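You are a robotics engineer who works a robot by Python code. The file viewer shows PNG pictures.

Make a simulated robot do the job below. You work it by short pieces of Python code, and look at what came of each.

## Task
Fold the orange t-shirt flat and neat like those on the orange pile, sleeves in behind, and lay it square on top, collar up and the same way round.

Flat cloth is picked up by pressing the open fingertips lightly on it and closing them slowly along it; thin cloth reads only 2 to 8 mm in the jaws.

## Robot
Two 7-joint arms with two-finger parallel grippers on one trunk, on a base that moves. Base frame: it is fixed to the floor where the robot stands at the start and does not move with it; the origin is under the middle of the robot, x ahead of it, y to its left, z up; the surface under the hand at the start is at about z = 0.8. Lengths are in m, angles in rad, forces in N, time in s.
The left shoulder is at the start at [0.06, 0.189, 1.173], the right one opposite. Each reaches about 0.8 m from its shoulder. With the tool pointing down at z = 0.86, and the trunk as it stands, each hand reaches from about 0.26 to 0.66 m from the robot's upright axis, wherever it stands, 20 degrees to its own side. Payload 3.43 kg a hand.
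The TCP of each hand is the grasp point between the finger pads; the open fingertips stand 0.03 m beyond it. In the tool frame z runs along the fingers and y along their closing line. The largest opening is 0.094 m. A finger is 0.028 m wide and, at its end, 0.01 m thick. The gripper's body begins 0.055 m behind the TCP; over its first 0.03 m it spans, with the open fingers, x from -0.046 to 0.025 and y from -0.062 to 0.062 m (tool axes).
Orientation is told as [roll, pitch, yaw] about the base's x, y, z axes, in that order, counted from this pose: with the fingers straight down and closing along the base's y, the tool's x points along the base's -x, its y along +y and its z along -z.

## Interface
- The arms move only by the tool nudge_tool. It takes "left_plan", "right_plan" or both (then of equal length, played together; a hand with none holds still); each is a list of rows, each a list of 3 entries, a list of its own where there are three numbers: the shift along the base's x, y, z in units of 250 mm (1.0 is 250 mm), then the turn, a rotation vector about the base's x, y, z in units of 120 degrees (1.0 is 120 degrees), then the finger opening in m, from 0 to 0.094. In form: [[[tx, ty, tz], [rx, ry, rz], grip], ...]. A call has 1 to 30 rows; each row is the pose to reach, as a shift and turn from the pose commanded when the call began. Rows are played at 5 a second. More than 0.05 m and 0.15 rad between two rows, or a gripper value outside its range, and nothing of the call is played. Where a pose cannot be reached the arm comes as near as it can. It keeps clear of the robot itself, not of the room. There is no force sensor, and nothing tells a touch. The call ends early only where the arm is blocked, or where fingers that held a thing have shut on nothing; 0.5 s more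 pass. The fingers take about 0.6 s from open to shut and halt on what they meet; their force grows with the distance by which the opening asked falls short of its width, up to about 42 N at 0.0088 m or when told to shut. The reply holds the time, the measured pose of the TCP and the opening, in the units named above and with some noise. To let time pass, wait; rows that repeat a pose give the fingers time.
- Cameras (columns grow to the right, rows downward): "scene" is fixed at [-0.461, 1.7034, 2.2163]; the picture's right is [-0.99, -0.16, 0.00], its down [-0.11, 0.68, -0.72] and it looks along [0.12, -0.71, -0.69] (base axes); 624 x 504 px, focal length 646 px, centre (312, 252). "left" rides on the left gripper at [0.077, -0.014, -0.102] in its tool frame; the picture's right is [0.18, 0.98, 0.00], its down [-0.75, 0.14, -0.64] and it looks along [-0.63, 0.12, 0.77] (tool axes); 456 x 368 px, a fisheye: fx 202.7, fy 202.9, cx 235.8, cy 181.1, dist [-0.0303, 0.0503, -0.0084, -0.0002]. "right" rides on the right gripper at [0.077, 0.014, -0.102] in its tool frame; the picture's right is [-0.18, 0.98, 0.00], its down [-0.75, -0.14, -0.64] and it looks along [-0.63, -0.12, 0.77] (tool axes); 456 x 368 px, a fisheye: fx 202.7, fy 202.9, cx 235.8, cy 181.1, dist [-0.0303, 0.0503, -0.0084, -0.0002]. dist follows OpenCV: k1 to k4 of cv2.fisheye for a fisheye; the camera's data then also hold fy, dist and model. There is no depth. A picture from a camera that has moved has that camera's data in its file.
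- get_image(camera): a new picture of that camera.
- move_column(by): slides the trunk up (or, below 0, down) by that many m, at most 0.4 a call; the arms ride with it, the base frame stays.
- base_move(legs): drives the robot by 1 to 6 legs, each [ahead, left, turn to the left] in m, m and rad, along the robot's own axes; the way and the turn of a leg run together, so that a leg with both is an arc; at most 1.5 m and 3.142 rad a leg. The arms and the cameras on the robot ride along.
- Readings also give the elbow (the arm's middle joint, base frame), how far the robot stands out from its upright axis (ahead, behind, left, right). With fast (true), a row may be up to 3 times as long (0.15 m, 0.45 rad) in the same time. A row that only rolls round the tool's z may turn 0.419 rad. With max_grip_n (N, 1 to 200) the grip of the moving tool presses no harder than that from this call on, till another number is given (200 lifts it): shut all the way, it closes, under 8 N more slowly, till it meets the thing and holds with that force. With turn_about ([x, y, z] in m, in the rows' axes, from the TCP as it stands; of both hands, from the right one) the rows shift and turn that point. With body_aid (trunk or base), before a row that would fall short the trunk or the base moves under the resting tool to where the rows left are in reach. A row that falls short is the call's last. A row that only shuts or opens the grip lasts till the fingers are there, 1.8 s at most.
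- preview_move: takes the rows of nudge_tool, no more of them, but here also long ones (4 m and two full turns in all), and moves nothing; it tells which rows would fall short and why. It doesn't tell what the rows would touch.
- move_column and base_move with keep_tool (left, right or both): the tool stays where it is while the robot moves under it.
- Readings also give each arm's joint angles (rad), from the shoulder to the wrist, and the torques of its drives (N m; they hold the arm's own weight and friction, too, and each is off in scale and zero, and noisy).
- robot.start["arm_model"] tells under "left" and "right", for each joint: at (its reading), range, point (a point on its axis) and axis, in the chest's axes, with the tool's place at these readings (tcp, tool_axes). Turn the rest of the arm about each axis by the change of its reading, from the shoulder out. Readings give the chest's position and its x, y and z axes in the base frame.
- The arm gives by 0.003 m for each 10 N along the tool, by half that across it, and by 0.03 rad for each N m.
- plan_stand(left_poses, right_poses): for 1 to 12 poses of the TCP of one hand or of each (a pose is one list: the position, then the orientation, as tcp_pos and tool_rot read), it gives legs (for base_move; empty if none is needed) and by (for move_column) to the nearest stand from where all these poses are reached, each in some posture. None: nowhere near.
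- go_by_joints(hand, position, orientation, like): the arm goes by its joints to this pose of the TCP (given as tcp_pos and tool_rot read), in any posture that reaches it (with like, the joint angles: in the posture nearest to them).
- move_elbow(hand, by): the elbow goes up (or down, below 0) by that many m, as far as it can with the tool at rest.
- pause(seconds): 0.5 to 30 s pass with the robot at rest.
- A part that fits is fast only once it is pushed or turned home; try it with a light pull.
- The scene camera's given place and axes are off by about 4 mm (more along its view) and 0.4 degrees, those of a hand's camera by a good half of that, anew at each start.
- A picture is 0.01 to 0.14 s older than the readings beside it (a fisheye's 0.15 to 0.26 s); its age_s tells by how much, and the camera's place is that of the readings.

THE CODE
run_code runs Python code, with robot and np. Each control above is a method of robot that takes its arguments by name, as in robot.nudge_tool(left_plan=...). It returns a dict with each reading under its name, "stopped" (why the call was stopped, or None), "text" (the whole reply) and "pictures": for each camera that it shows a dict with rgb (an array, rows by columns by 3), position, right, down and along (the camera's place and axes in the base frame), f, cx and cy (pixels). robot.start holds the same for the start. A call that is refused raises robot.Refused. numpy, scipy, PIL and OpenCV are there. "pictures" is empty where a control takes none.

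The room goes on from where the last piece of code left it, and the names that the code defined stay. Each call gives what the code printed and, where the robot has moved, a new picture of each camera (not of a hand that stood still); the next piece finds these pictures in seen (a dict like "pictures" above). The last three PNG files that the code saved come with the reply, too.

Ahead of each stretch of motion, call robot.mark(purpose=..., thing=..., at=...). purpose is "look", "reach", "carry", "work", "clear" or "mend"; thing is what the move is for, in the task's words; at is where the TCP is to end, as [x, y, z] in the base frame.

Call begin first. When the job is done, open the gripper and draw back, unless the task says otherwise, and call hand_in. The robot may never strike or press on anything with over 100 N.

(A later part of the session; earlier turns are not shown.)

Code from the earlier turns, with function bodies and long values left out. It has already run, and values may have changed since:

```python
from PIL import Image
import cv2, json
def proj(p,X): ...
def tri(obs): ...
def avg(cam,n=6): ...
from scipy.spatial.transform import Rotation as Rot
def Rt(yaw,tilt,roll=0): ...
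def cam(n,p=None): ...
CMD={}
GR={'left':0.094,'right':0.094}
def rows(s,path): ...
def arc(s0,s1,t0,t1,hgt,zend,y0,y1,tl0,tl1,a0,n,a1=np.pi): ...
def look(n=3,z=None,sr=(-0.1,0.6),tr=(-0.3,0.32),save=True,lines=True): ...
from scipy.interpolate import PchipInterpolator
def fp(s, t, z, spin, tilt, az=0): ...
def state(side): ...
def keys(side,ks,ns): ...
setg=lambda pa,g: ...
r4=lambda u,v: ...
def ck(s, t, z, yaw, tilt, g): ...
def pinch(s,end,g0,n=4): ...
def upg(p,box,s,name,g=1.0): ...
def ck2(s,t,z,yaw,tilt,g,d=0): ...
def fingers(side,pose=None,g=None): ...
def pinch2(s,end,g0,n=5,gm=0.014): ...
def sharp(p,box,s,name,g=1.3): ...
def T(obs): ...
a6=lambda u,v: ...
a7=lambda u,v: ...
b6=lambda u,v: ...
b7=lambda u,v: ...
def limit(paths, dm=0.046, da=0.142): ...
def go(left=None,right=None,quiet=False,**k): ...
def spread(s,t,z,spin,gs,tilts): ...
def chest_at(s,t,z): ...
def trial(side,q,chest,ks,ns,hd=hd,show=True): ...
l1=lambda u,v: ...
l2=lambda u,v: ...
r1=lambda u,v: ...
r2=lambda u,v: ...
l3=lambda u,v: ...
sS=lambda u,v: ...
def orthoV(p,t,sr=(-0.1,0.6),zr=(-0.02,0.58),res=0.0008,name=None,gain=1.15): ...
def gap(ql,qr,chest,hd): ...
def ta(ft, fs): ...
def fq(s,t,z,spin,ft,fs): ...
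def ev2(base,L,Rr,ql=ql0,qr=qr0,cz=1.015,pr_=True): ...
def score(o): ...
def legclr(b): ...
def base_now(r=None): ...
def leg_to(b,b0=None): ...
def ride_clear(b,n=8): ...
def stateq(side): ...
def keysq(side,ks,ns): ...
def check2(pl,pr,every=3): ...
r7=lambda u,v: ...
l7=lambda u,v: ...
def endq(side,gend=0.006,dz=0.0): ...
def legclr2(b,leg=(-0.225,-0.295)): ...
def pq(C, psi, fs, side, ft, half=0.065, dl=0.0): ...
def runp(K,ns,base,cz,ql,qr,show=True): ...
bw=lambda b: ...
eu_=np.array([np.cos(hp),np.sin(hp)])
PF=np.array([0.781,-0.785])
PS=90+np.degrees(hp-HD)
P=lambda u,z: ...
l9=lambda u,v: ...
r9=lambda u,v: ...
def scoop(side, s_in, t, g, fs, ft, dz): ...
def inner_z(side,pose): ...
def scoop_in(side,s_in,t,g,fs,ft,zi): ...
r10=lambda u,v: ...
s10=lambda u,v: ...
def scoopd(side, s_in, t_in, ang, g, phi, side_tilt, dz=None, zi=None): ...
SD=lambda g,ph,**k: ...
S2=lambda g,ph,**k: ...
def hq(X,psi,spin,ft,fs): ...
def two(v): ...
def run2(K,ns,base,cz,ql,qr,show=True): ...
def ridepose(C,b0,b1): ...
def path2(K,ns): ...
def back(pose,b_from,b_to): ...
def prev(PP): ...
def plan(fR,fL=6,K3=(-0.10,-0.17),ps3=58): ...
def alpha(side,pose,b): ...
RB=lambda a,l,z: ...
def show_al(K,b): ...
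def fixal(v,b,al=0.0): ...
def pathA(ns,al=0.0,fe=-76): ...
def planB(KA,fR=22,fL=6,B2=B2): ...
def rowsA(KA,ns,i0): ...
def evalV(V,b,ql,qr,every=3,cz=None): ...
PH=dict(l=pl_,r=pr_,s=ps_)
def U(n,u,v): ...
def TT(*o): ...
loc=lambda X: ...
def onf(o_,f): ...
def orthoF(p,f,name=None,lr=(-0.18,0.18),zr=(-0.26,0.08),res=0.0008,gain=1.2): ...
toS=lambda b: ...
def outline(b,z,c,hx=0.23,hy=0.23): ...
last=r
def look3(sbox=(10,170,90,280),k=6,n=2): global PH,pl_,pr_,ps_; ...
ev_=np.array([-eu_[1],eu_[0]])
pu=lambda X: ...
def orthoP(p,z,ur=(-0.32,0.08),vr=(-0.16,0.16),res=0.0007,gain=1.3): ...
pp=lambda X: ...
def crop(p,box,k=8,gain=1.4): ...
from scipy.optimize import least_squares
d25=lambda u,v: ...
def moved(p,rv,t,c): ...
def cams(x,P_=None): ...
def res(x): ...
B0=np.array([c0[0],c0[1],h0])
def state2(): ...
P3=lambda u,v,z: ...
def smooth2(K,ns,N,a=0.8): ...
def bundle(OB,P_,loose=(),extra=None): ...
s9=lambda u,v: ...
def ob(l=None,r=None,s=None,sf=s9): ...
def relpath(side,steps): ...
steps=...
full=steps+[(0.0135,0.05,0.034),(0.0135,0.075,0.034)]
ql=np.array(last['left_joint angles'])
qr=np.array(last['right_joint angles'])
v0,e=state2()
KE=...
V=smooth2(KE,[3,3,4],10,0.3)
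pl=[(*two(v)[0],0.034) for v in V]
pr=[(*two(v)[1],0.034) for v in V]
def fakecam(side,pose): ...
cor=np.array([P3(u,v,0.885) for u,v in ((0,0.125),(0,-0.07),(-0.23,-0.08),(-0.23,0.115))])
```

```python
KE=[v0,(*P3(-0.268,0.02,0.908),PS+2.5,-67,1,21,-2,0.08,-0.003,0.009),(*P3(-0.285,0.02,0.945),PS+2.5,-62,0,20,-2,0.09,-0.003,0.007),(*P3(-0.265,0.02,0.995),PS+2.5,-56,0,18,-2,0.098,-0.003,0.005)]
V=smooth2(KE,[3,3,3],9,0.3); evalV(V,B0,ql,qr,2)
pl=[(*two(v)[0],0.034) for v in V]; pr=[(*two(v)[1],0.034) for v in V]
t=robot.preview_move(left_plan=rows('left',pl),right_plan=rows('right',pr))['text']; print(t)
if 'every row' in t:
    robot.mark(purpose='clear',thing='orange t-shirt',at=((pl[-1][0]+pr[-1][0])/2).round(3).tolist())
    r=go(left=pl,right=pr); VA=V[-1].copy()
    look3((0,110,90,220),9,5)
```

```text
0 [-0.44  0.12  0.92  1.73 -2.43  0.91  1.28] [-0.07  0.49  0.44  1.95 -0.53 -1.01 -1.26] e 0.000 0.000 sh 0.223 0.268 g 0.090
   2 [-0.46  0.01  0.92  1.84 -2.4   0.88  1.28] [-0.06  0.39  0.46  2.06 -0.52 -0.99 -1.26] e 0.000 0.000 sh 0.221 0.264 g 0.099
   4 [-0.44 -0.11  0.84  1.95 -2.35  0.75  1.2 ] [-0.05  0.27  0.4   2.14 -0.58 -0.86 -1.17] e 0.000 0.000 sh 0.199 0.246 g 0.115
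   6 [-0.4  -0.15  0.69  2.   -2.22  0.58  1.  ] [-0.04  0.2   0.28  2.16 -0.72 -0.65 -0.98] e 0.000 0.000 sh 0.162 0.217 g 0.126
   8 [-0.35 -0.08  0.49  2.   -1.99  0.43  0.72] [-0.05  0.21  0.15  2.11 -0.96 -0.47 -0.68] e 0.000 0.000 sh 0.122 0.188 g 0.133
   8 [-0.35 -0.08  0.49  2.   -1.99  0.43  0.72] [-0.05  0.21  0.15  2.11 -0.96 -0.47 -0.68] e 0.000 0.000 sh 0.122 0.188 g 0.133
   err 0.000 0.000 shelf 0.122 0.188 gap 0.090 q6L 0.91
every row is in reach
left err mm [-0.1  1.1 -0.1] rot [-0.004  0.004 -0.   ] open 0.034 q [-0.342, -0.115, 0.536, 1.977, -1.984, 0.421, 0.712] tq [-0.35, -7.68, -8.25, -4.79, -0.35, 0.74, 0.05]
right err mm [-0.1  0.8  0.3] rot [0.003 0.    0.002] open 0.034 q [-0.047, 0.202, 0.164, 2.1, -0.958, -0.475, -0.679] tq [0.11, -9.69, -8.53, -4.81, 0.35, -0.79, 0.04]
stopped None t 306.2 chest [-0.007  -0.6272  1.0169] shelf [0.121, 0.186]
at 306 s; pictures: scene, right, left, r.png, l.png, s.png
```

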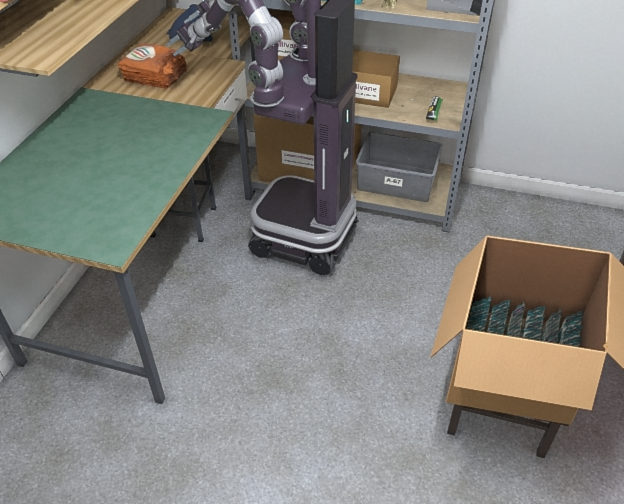

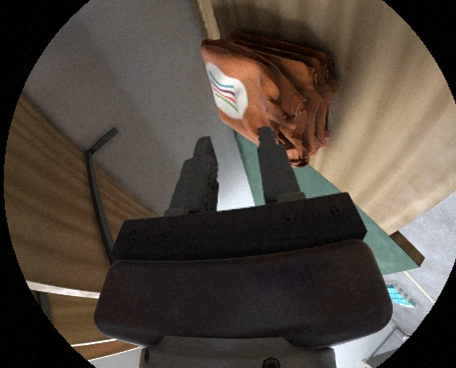

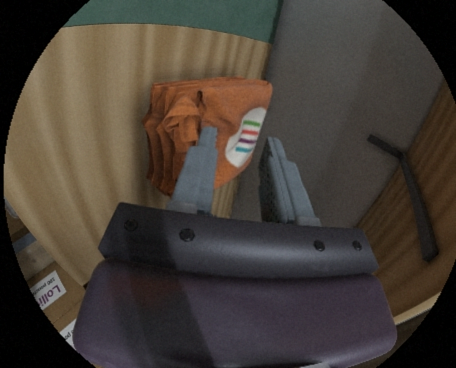

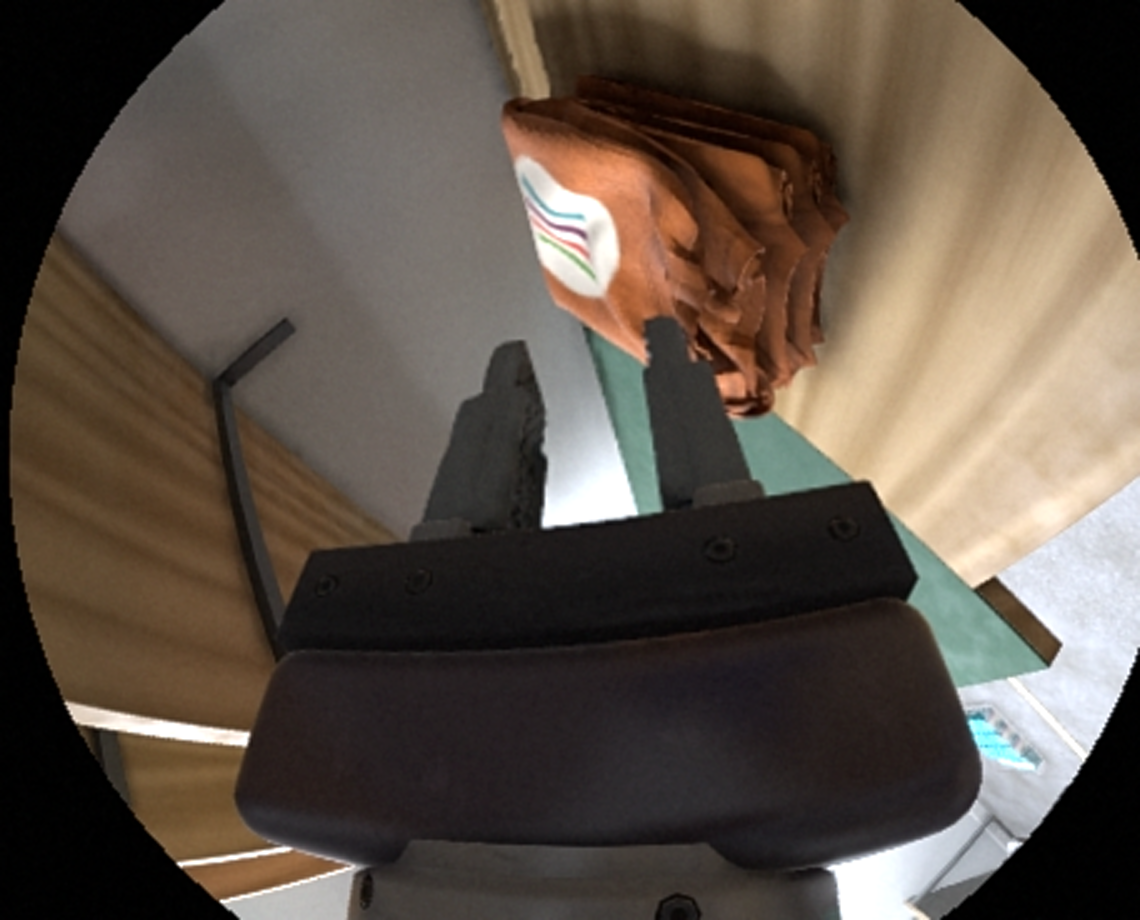

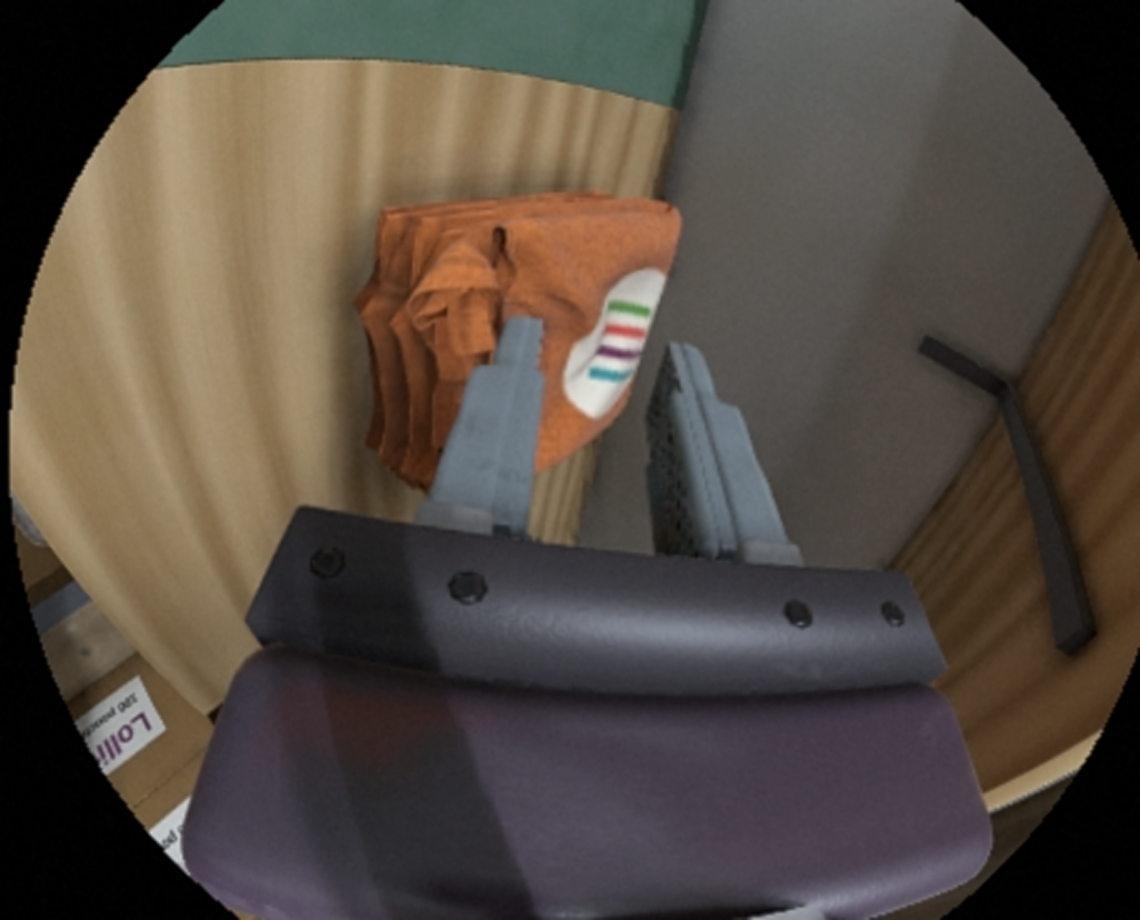

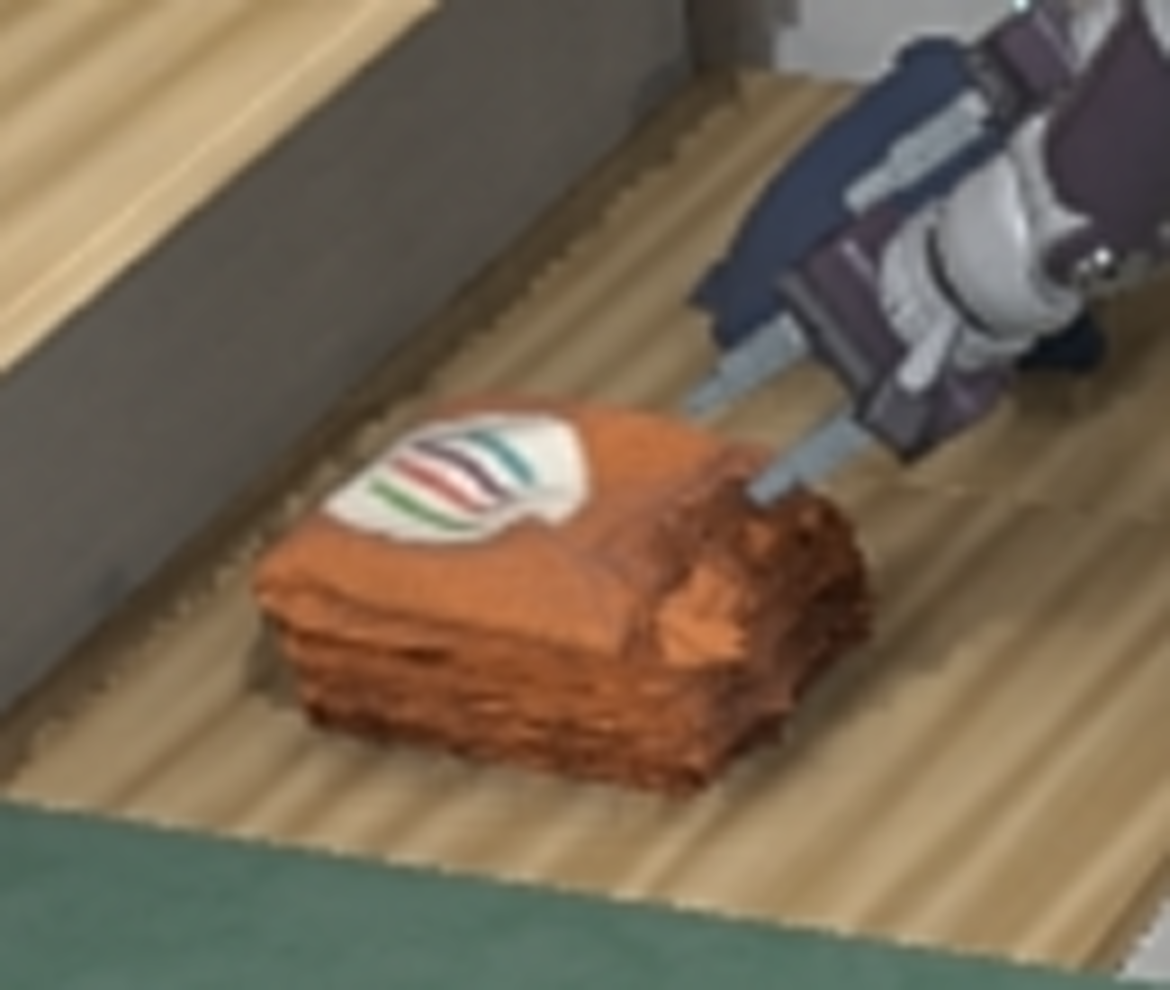

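```python
def persp(p,target,fov=40,n=800,gain=1.5,gam=0.8):
    o=np.array(p['position']); f=np.array(target)-o; f/=np.linalg.norm(f); rt=np.cross(f,[0,0,1.]); rt/=np.linalg.norm(rt); dn=np.cross(f,rt)
    k=np.tan(np.radians(fov/2)); a=np.linspace(-k,k,n); Yy,Xx=np.meshgrid(a[:int(n*0.8)]+0.2*k,a,indexing='ij')
    X=o+0.3*(f+Xx[...,None]*rt+Yy[...,None]*dn); uv=proj(p,X).astype(np.float32)
    im=cv2.remap(np.ascontiguousarray(p['rgb']),uv[...,0],uv[...,1],cv2.INTER_LANCZOS4).astype(float)
    im=np.clip(255*(np.clip(im*gain,0,255)/255)**gam,0,255); bl=cv2.GaussianBlur(im,(0,0),5); im=np.clip(im+0.7*(im-bl),0,255).astype(np.uint8)
    return im,(lambda u,v:tuple(proj(p,o+0.3*(f+(-k+2*k*u/(n-1))*rt+(-0.8*k+2*k*v/(n-1))*dn)).tolist()))
PH5=dict(l=cam('left',avg('left',12)),r=cam('right',avg('right',12)),s=cam('scene',avg('scene',12)))
tg=P3(-0.15,0.02,0.87)
imL,mL=persp(PH5['l'],tg,52,1000,1.15,0.9); imR,mR=persp(PH5['r'],tg,52,1000,1.3,0.8); imS,mS=persp(PH5['s'],P3(-0.12,0.02,0.86),6.5,1000,1.15,0.9)
Image.fromarray(imL).save('l.png'); Image.fromarray(imR).save('r.png'); Image.fromarray(imS).save('s.png')
```

```text
at 306 s; pictures: l.png, r.png, s.png
```

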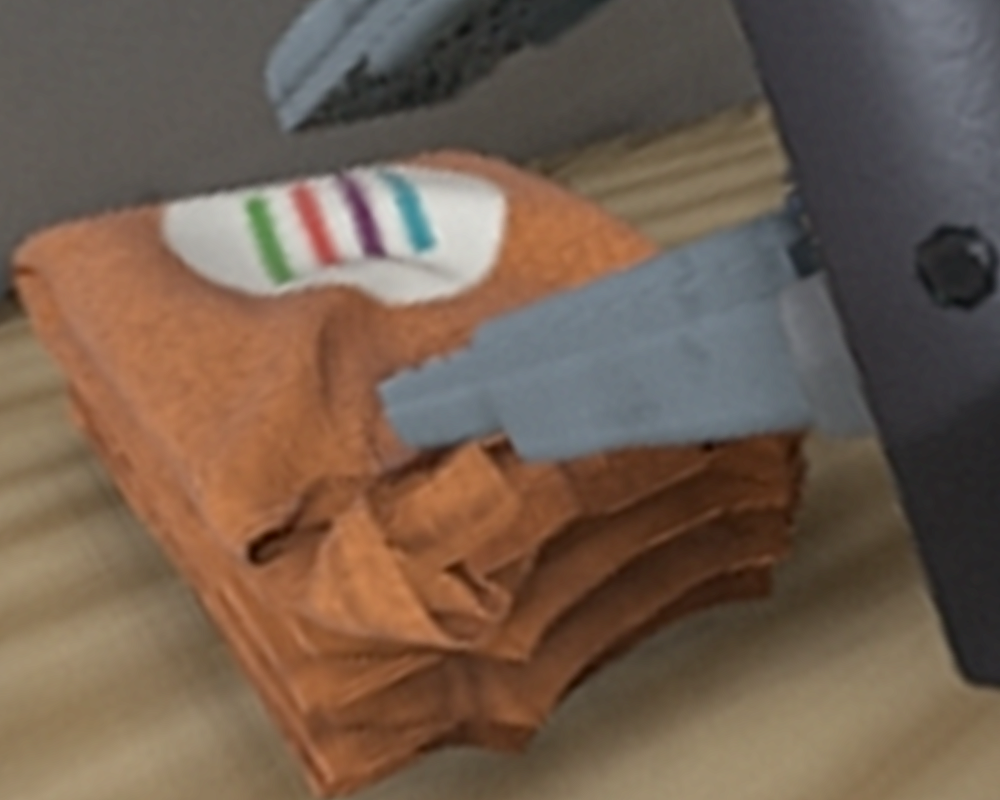

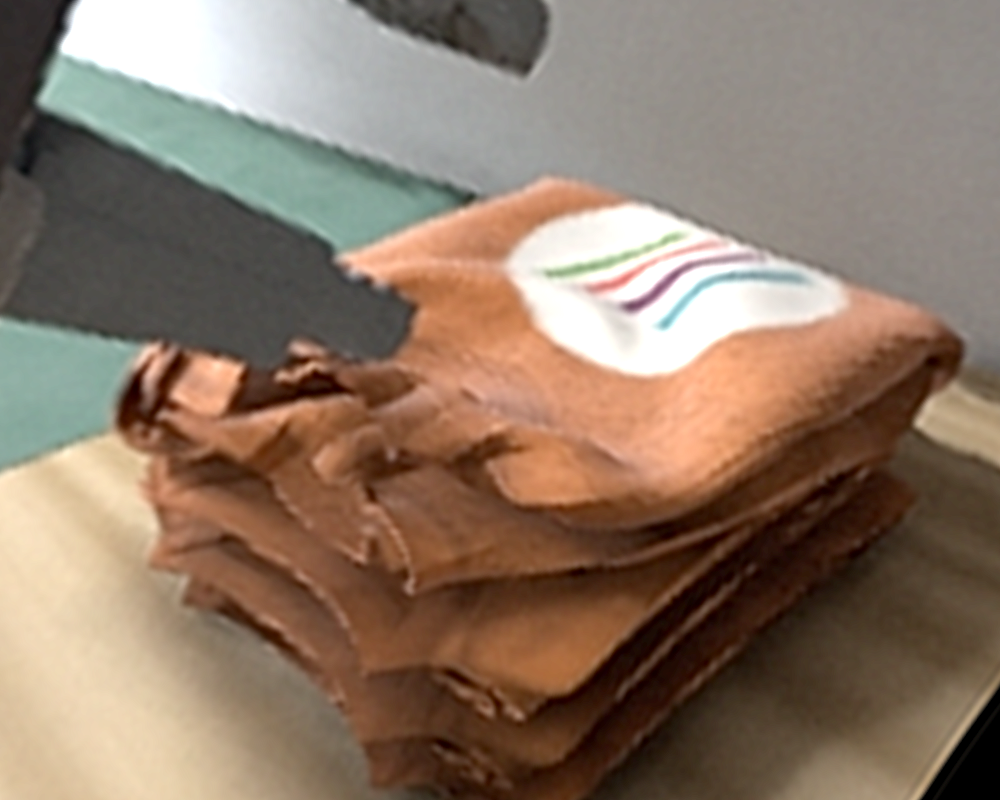

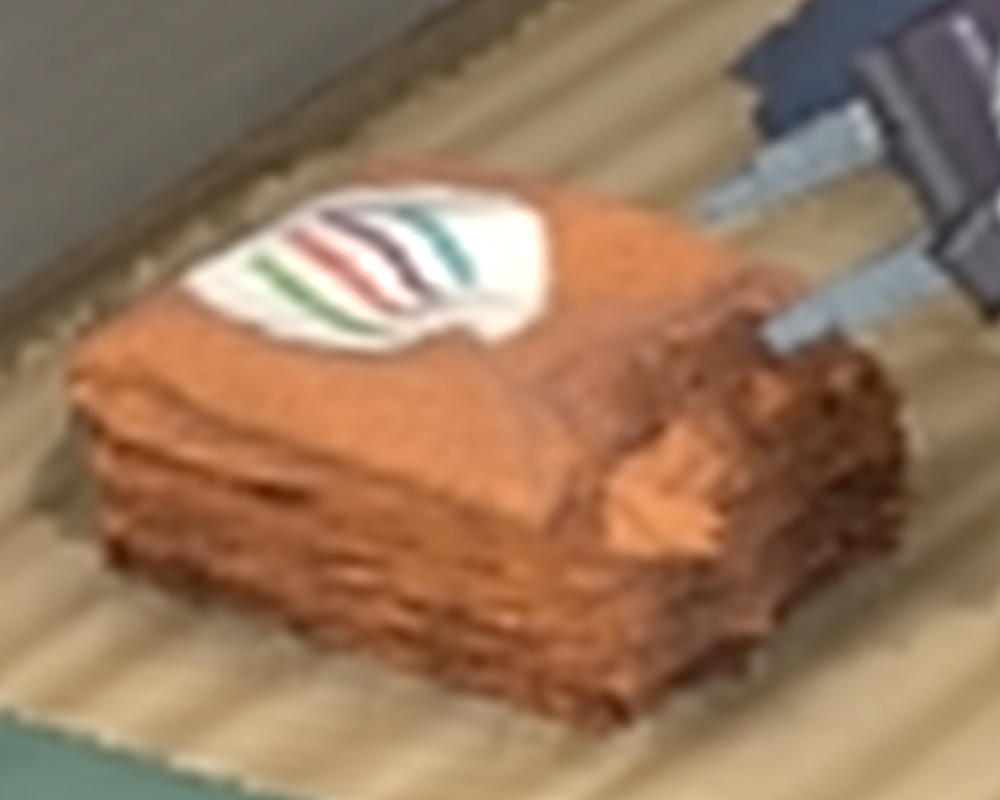

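```python
def o5(l=None,r=None,s=None):
    d={}
    if l: d['l']=mL(*l)
    if r: d['r']=mR(*r)
    if s: d['s']=mS(*s)
    return d
OB5=dict(greenN=o5((283,282),(546,275),(375,333)),redN=o5((330,264),(587,290),(400,312)),purN=o5((376,256),(626,310),(432,300)),tealN=o5((424,250),(662,328),(470,282)),
 greenF=o5((257,198),(683,236),(253,260)),redF=o5((303,186),(722,245),(290,233)),
 pFL=o5((20,262),(550,180),(72,378)),pFR=o5((462,153),(958,345),(375,160)),shL=o5((255,555),None,(545,535)),ridge=o5((345,288),(505,268),(465,328)),
 neckL=dict(l=mL(528,657),s=(175.5,73.5)),neckR=dict(r=mR(365,672),s=(184.5,62)),lumptip=o5((490,640),(120,420),(718,550)),
 bl=ob((922,346),(291,326)),bc=ob((1008,390),(217,384)))
CB5,x5=bundle(OB5,PH5,('pFL','pFR','shL','ridge','lumptip'))
Image.fromarray(np.hstack([orthoP(CB5[k],0.88,gain=1.3) for k in 'lrs'])).save('o.png')
```

```text
cost 4.0 96 [-0.28  1.23 -0.48] [-0.0031 -0.0006 -0.0037] [ 0.18 -0.76 -0.06] [0.0021 0.0002 0.0035] [0.0059 0.0023 0.0003]
   greenN [-0.0864  0.0596  0.8923]
   redN [-0.0839  0.04    0.892 ]
   purN [-0.0841  0.0208  0.8898]
   tealN [-0.0872  0.0018  0.8894]
   greenF [-0.0252  0.0416  0.8978]
   redF [-0.0268  0.0216  0.8998]
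   pFL [-0.0126  0.132   0.8907]
   pFR [-0.0046 -0.0692  0.8849]
   shL [-0.1945  0.1227  0.8758]
   ridge [-0.117   0.0521  0.9021]
   neckL [-0.2461  0.0727  0.8536]
   neckR [-0.2409 -0.0309  0.8528]
   lumptip [-0.248   0.0899  0.8732]
   bl [0.157  0.0772 1.1269]
   bc [0.1763 0.0804 1.2396]
at 306 s; pictures: o.png
```

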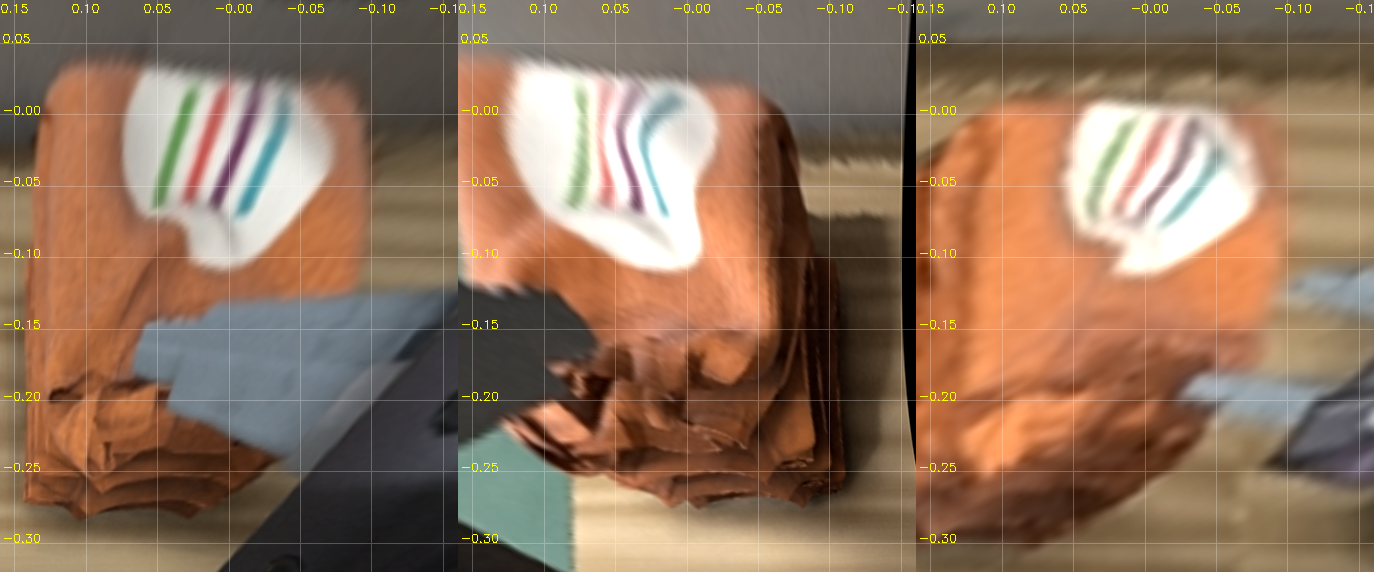

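```python
HP=np.arctan2(eu_[1],eu_[0])
def pf(u,v,z,lean,roll,yaw=0,side=0):
    # fingertip centre in the pile frame; lean: tool points away from the robot; yaw of the lean; side: tool points to the left
    Q=Rt(HP+np.radians(yaw),np.radians(lean),np.radians(roll))
    Q=Rot.from_rotvec(np.r_[eu_,0]*np.radians(side)).as_matrix()@Q
    return (np.array(P3(u,v,z))-0.03*Q[:,2],Q)
def statep(sd):
    p,Q=CMD[sd]; X=p+0.03*Q[:,2]; z=np.array([Q[:2,2]@eu_,Q[:2,2]@ev_,Q[2,2]])
    lean=np.degrees(np.arccos(-z[2])); yaw=np.degrees(np.arctan2(z[1],z[0])); Q0=pf(0,0,0,lean,0,yaw)[1]
    roll=np.degrees(Rot.from_matrix(Q0.T@Q).as_rotvec()[2]); return np.array([(X[:2]-PF)@eu_,(X[:2]-PF)@ev_,X[2],lean,roll,yaw,0,GR[sd]])
def keysp(sd,ks,ns,a=0.3,k0=None):
    k0=statep(sd) if k0 is None else np.array(k0,float); K=np.vstack([k0]+[np.array(k,float) for k in ks])
    K[0,4]+=360*np.round((K[1,4]-K[0,4])/360)
    Tt=np.r_[0,np.cumsum(ns)]; k=np.linspace(0,1,Tt[-1]+1)[1:]; k=(1-a)*k+a*(0.5-0.5*np.cos(np.pi*k))
    return [(*pf(*v[:7]),float(v[7])) for v in PchipInterpolator(Tt,K)(k*Tt[-1])]
print(statep('left').round(3),statep('right').round(3))
hold=lambda sd,n:[(*CMD[sd],GR[sd])]*n
sg=np.sign(statep('left')[4])
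pl=keysp('left',[(-0.275,0.075,0.945,40,180*sg,2,0,0.05)],[11])
check2(pl,hold('right',len(pl)),2)
PH=dict(PH5); fc=fakecam('left',pl[-1]); print(pu(fc['position']),proj(fc,cor).round(),proj(fc,np.array([P3(-0.25,0.09,0.87),P3(-0.24,-0.05,0.86)])).round())
```

```text
[-2.71e-01  1.18e-01  9.97e-01  5.60e+01  9.10e+01  2.50e+00  0.00e+00
  3.40e-02] [-2.5900e-01 -7.8000e-02  9.9300e-01  5.7871e+01 -7.6226e+01  2.3901e+01
  0.0000e+00  3.4000e-02]
left max err 0.0001 min shelf 0.104 at 8/11 qend [-0.4   0.37 -0.06  2.12 -1.32  0.34 -1.42]
right max err 0.0000 min shelf 0.188 at 0/11 qend [-0.05  0.21  0.17  2.1  -0.95 -0.47 -0.69]
gap min 0.066 at 10
   0 [-0.35 -0.07  0.49  1.99 -1.96  0.42  0.58] [-0.05  0.21  0.17  2.1  -0.95 -0.47 -0.69] 0.127
   2 [-0.36  0.02  0.37  2.03 -1.88  0.4   0.26] [-0.05  0.21  0.17  2.1  -0.95 -0.47 -0.69] 0.111
   4 [-0.38  0.13  0.23  2.07 -1.77  0.38 -0.15] [-0.05  0.21  0.17  2.1  -0.95 -0.47 -0.69] 0.096
   6 [-0.39  0.23  0.1   2.11 -1.62  0.36 -0.61] [-0.05  0.21  0.17  2.1  -0.95 -0.47 -0.69] 0.083
   8 [-0.4   0.31  0.    2.12 -1.46  0.34 -1.05] [-0.05  0.21  0.17  2.1  -0.95 -0.47 -0.69] 0.072
   10 [-0.4   0.37 -0.06  2.12 -1.32  0.34 -1.42] [-0.05  0.21  0.17  2.1  -0.95 -0.47 -0.69] 0.066
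   10 [-0.4   0.37 -0.06  2.12 -1.32  0.34 -1.42] [-0.05  0.21  0.17  2.1  -0.95 -0.47 -0.69] 0.066
rows 12
every row is in reach
[-0.2987  0.089   1.0939] [[231. -17.]
 [346.  20.]
 [354. 151.]
 [200. 112.]] [[219. 136.]
 [325. 155.]]
at 306 s; pictures: scene
```

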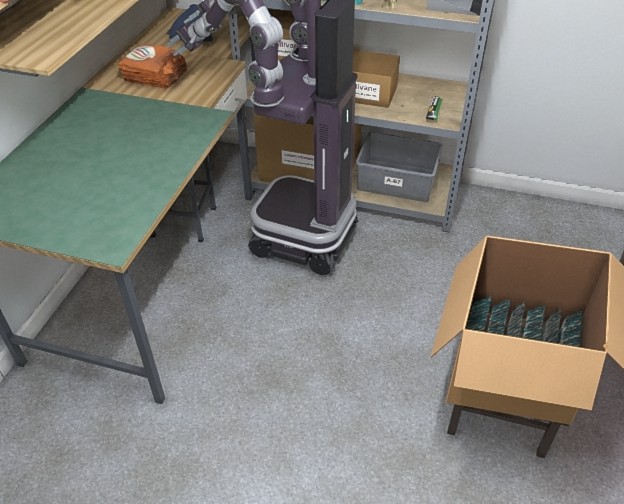

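```python
pl=keysp('left',[(-0.285,0.075,0.918,42,180,2,0,0.034)],[12])
t=robot.preview_move(left_plan=rows('left',limit({'left':pl})['left']))['text']; print(t)
if 'every row' in t:
    robot.mark(purpose='mend',thing='orange t-shirt, curled hem corner',at=pl[-1][0].round(3).tolist())
    r=go(left=pl)
    PH6=dict(l=cam('left',avg('left',12)),r=cam('right',avg('right',8)),s=cam('scene',avg('scene',8))); PH=dict(PH6)
    Image.fromarray(crop(PH6['l'],(0,170,160,390),6,1.2)).save('l.png')
```

```text
every row is in reach
left err mm [-0.8  1.4 -0.4] rot [ 0.002  0.003 -0.003] open 0.034 q [-0.426, 0.312, 0.112, 2.128, -1.747, 0.358, -0.962] tq [0.5, -10.09, -7.33, -4.06, -0.21, 0.41, 0.05]
stopped None t 309.3 chest [-0.0069 -0.6275  1.0169] shelf [0.137, 0.187]
at 309 s; pictures: scene, left, l.png
```

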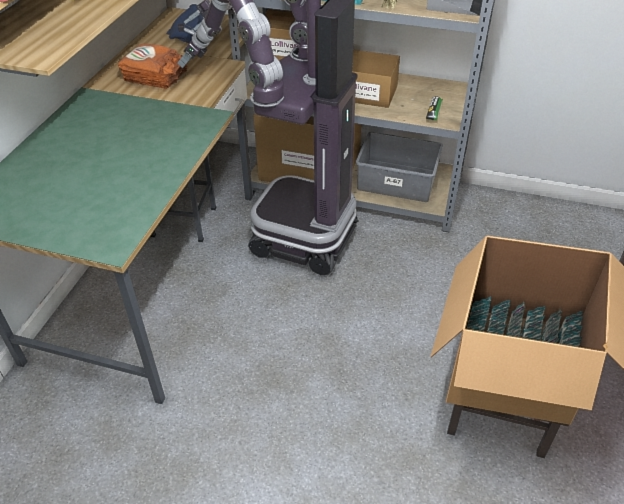

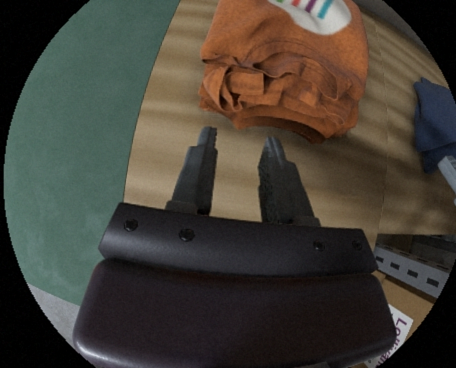

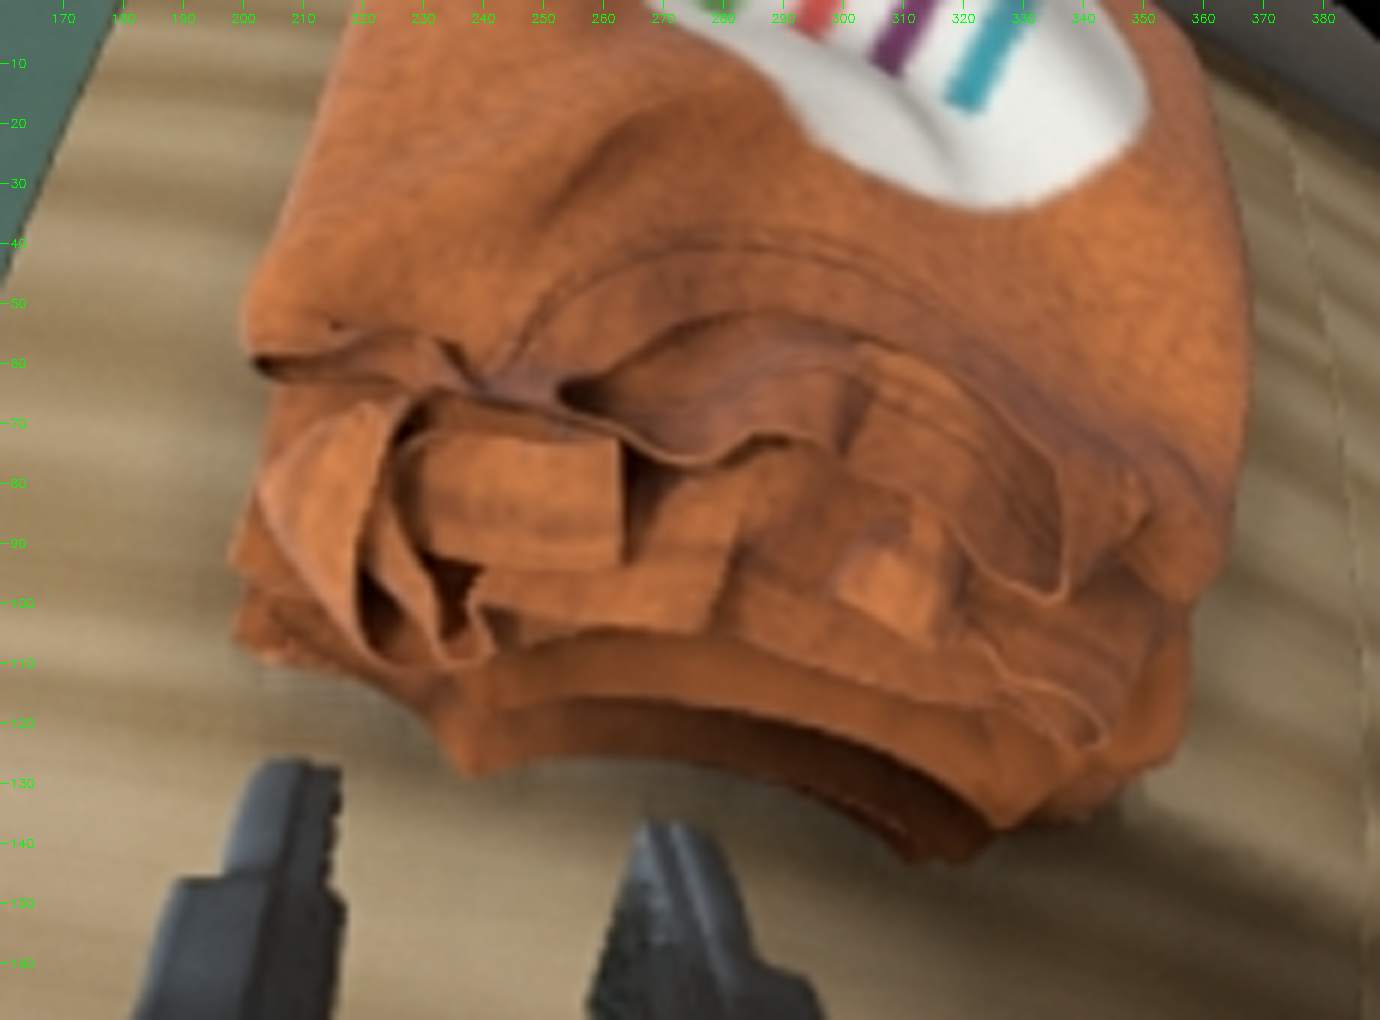

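```python
c6=lambda u,v:(160+(u+0.5)/6-0.5,(v+0.5)/6-0.5)
tpL=CMD['left'][0]+0.03*CMD['left'][1][:,2]
ref={'tealN':((965,112),P3(-0.0872,0.0018,0.8894)),'purN':((885,75),P3(-0.0841,0.0208,0.8898)),'neckR':((1005,826),P3(-0.2409,-0.0309,0.8528))}
def f(x):
    C=moved(PH6['l'],x[:3],x[3:],tpL); return np.r_[np.concatenate([(proj(C,np.array(X))-c6(*uv))/1.0 for uv,X in ref.values()]),x[:3]/0.012,(x[3:]-x5[3:6])/0.003]
s=least_squares(f,np.zeros(6)); print(np.degrees(s.x[:3]).round(2),s.x[3:].round(4),s.fun.round(1)); C6=moved(PH6['l'],s.x[:3],s.x[3:],tpL); x6=s.x
def t3(a=None,l=None,r=None,s=None):
    o=[(C6,*c6(*a))] if a else []
    if l: o.append((CB5['l'],*mL(*l)))
    if r: o.append((CB5['r'],*mR(*r)))
    if s: o.append((CB5['s'],*mS(*s)))
    X,e=tri(o); return pu(X),e
print('shL loop',t3((258,368),(255,555)))
print('shL ridge',t3((440,342),(330,478)))
print('cone top',t3((375,405),(357,503)))
print('cone tip',t3((365,660),(445,640)))
print('flap far corner',t3((618,438),(482,442),(245,368)))
print('flap near corner',t3((622,565),(530,520),(222,415)))
print('flap2 corner',t3((705,630),(580,512),(240,463)))
print('loop2',t3((490,655),(508,610)))
print('hem R corner',t3((1105,748),None,(412,592)))
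print('neck R',t3((1062,598),None,(392,456)))
print('bump',t3((932,640),None,(318,466)))
print('shR end',t3((1190,605),None,(505,497)))
im=orthoP(C6,0.876,ur=(-0.29,-0.07),vr=(-0.11,0.16),res=0.00025,gain=1.2)
Image.fromarray(im).save('o.png')
```

```text
[0.28 0.35 0.48] [-0.0048  0.0032 -0.0056] [-0.4  0.3 -0.2 -0.4 -0.   0.4  0.4  0.5  0.7 -0.6  1.3 -0.6]
shL loop (array([-0.2019,  0.1257,  0.8841]), [[0.1, 0.3], [0.2, -0.1]])
shL ridge (array([-0.1912,  0.0976,  0.888 ]), [[-0.3, -0.9], [-0.6, 0.3]])
cone top (array([-0.216 ,  0.1039,  0.8999]), [[0.1, 0.3], [0.3, -0.1]])
cone tip (array([-0.2477,  0.0983,  0.8763]), [[-0.5, -1.1], [-0.8, 0.6]])
flap far corner (array([-0.212 ,  0.065 ,  0.8967]), [[1.4, 2.3], [-1.1, -1.3], [-2.1, 0.2]])
flap near corner (array([-0.2266,  0.0603,  0.8829]), [[0.0, 1.4], [1.6, -0.4], [0.5, -0.1]])
flap2 corner (array([-0.2301,  0.0435,  0.8768]), [[0.2, 0.2], [-0.6, -0.2], [-0.7, -0.0]])
loop2 (array([-0.2416,  0.0774,  0.8704]), [[0.3, 0.7], [0.5, -0.4]])
hem R corner (array([-0.2292, -0.0377,  0.8767]), [[-0.4, 0.9], [-1.0, -0.3]])
neck R (array([-0.215 , -0.0123,  0.8985]), [[-0.4, 0.8], [-0.7, -0.2]])
bump (array([-0.2259,  0.0077,  0.8898]), [[-0.0, 0.1], [-0.1, -0.0]])
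shR end (array([-0.2034, -0.0433,  0.896 ]), [[-0.4, 0.7], [-0.8, -0.1]])
at 309 s; pictures: o.png
```

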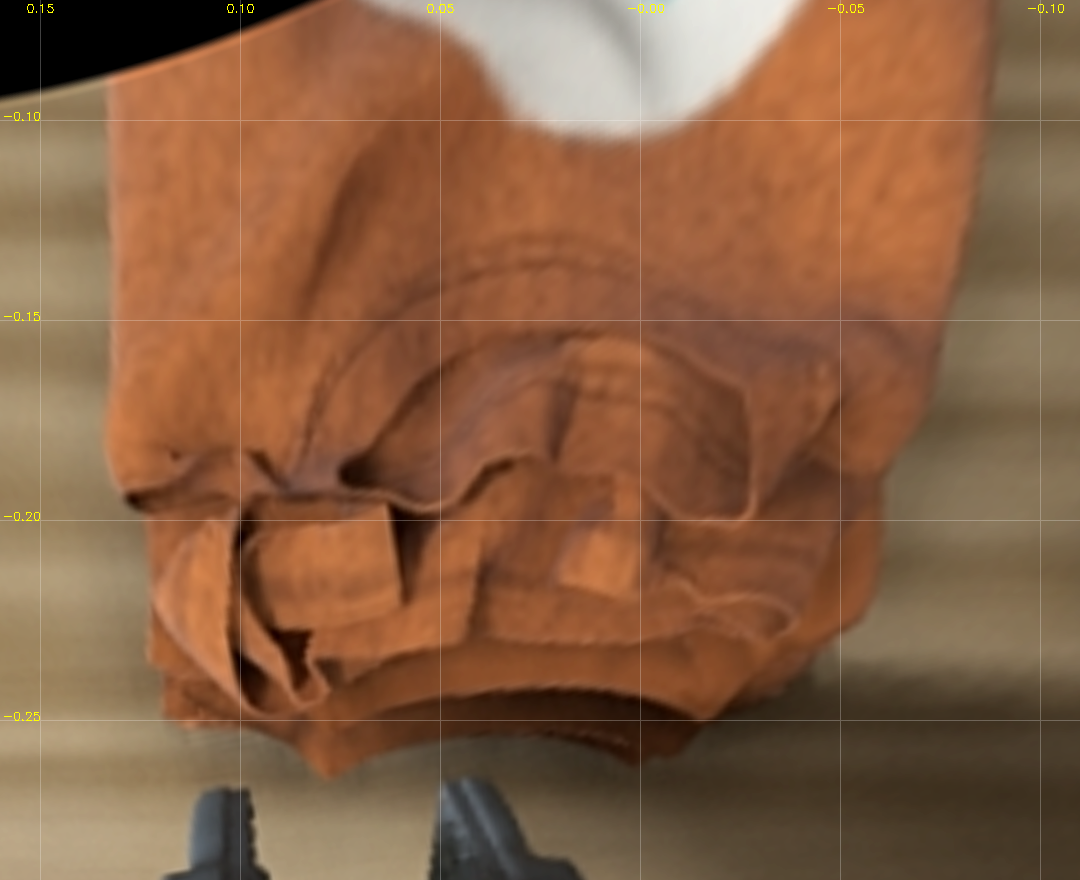

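```python
OFF={'left':np.array([0.004,-0.0015,0.005]),'right':np.array([-0.002,0.0,-0.004])}
def cn(sd,u,v,z,lean,g,roll=180,yaw=2,side=0):
    # key for the fingertips' lower (robot side) corner at the true place (u,v,z)
    o=OFF[sd]; a=np.radians(lean); return (u+0.014*np.cos(a)+o[0],v+o[1],z+0.014*np.sin(a)+o[2],lean,roll,yaw,side,g)
ks=[cn('left',-0.235,0.083,0.922,34,0.02),cn('left',-0.204,0.084,0.910,30,0.014),cn('left',-0.202,0.084,0.891,30,0.014),cn('left',-0.222,0.085,0.886,30,0.014),cn('left',-0.241,0.087,0.876,32,0.014),cn('left',-0.256,0.088,0.868,34,0.014),cn('left',-0.278,0.085,0.874,37,0.014),cn('left',-0.298,0.075,0.902,42,0.02)]
pl=keysp('left',ks,[3,2,2,2,2,2,2,2],0.1)
check2(pl,hold('right',len(pl)),3)
```

```text
left max err 0.0002 min shelf 0.061 at 4/17 qend [-0.43  0.32  0.12  2.11 -1.74  0.36 -0.96]
right max err 0.0000 min shelf 0.188 at 0/17 qend [-0.05  0.21  0.17  2.1  -0.95 -0.47 -0.69]
gap min 0.066 at 16
   0 [-0.38  0.42 -0.05  2.08 -1.39  0.31 -1.36] [-0.05  0.21  0.17  2.1  -0.95 -0.47 -0.69] 0.07
   3 [-0.28  0.65 -0.21  1.8  -0.52  0.43 -2.32] [-0.05  0.21  0.17  2.1  -0.95 -0.47 -0.69] 0.092
   6 [-0.26  0.75 -0.21  1.72 -0.46  0.43 -2.39] [-0.05  0.21  0.17  2.1  -0.95 -0.47 -0.69] 0.101
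   9 [-0.28  0.67 -0.16  1.87 -0.66  0.33 -2.16] [-0.05  0.21  0.17  2.1  -0.95 -0.47 -0.69] 0.099
   12 [-0.31  0.58 -0.06  1.99 -1.24  0.25 -1.55] [-0.05  0.21  0.17  2.1  -0.95 -0.47 -0.69] 0.093
   15 [-0.39  0.38  0.11  2.07 -1.71  0.32 -1.02] [-0.05  0.21  0.17  2.1  -0.95 -0.47 -0.69] 0.075
   16 [-0.43  0.32  0.12  2.11 -1.74  0.36 -0.96] [-0.05  0.21  0.17  2.1  -0.95 -0.47 -0.69] 0.066
rows 17
every row is in reach
at 309 s; pictures: scene
```

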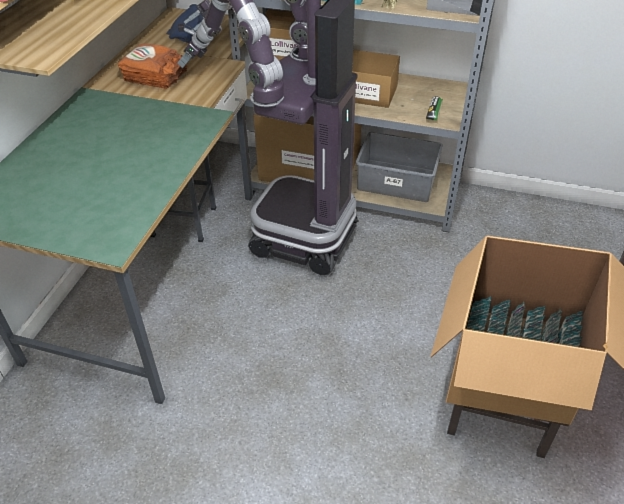

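```python
pl=keysp('left',ks[:3],[3,2,2],0.2)
robot.mark(purpose='mend',thing='orange t-shirt, curled hem corner',at=pl[-1][0].round(3).tolist())
r=go(left=pl)
def look4(box=(60,220,150,390),k=5,n=5):
    global PH
    PH=dict(l=cam('left',avg('left',n)),r=cam('right',avg('right',n)),s=cam('scene',avg('scene',n)))
    Image.fromarray(crop(PH['l'],box,k,1.25)).save('l.png')
    Image.fromarray(persp(PH['r'],tg,52,1000,1.3,0.8)[0]).save('r.png'); Image.fromarray(persp(PH['s'],P3(-0.12,0.02,0.86),6.5,1000,1.15,0.9)[0]).save('s.png')
look4()
```

```text
left err mm [-0.7  1.4  0. ] rot [0.004 0.001 0.002] open 0.013 q [-0.258, 0.738, -0.202, 1.726, -0.466, 0.429, -2.382] tq [0.11, -14.36, -8.94, -4.67, -0.17, -0.41, 0.05]
stopped None t 311.2 chest [-0.0066 -0.6275  1.0169] shelf [0.074, 0.187]
at 311 s; pictures: scene, left, l.png, r.png, s.png
```

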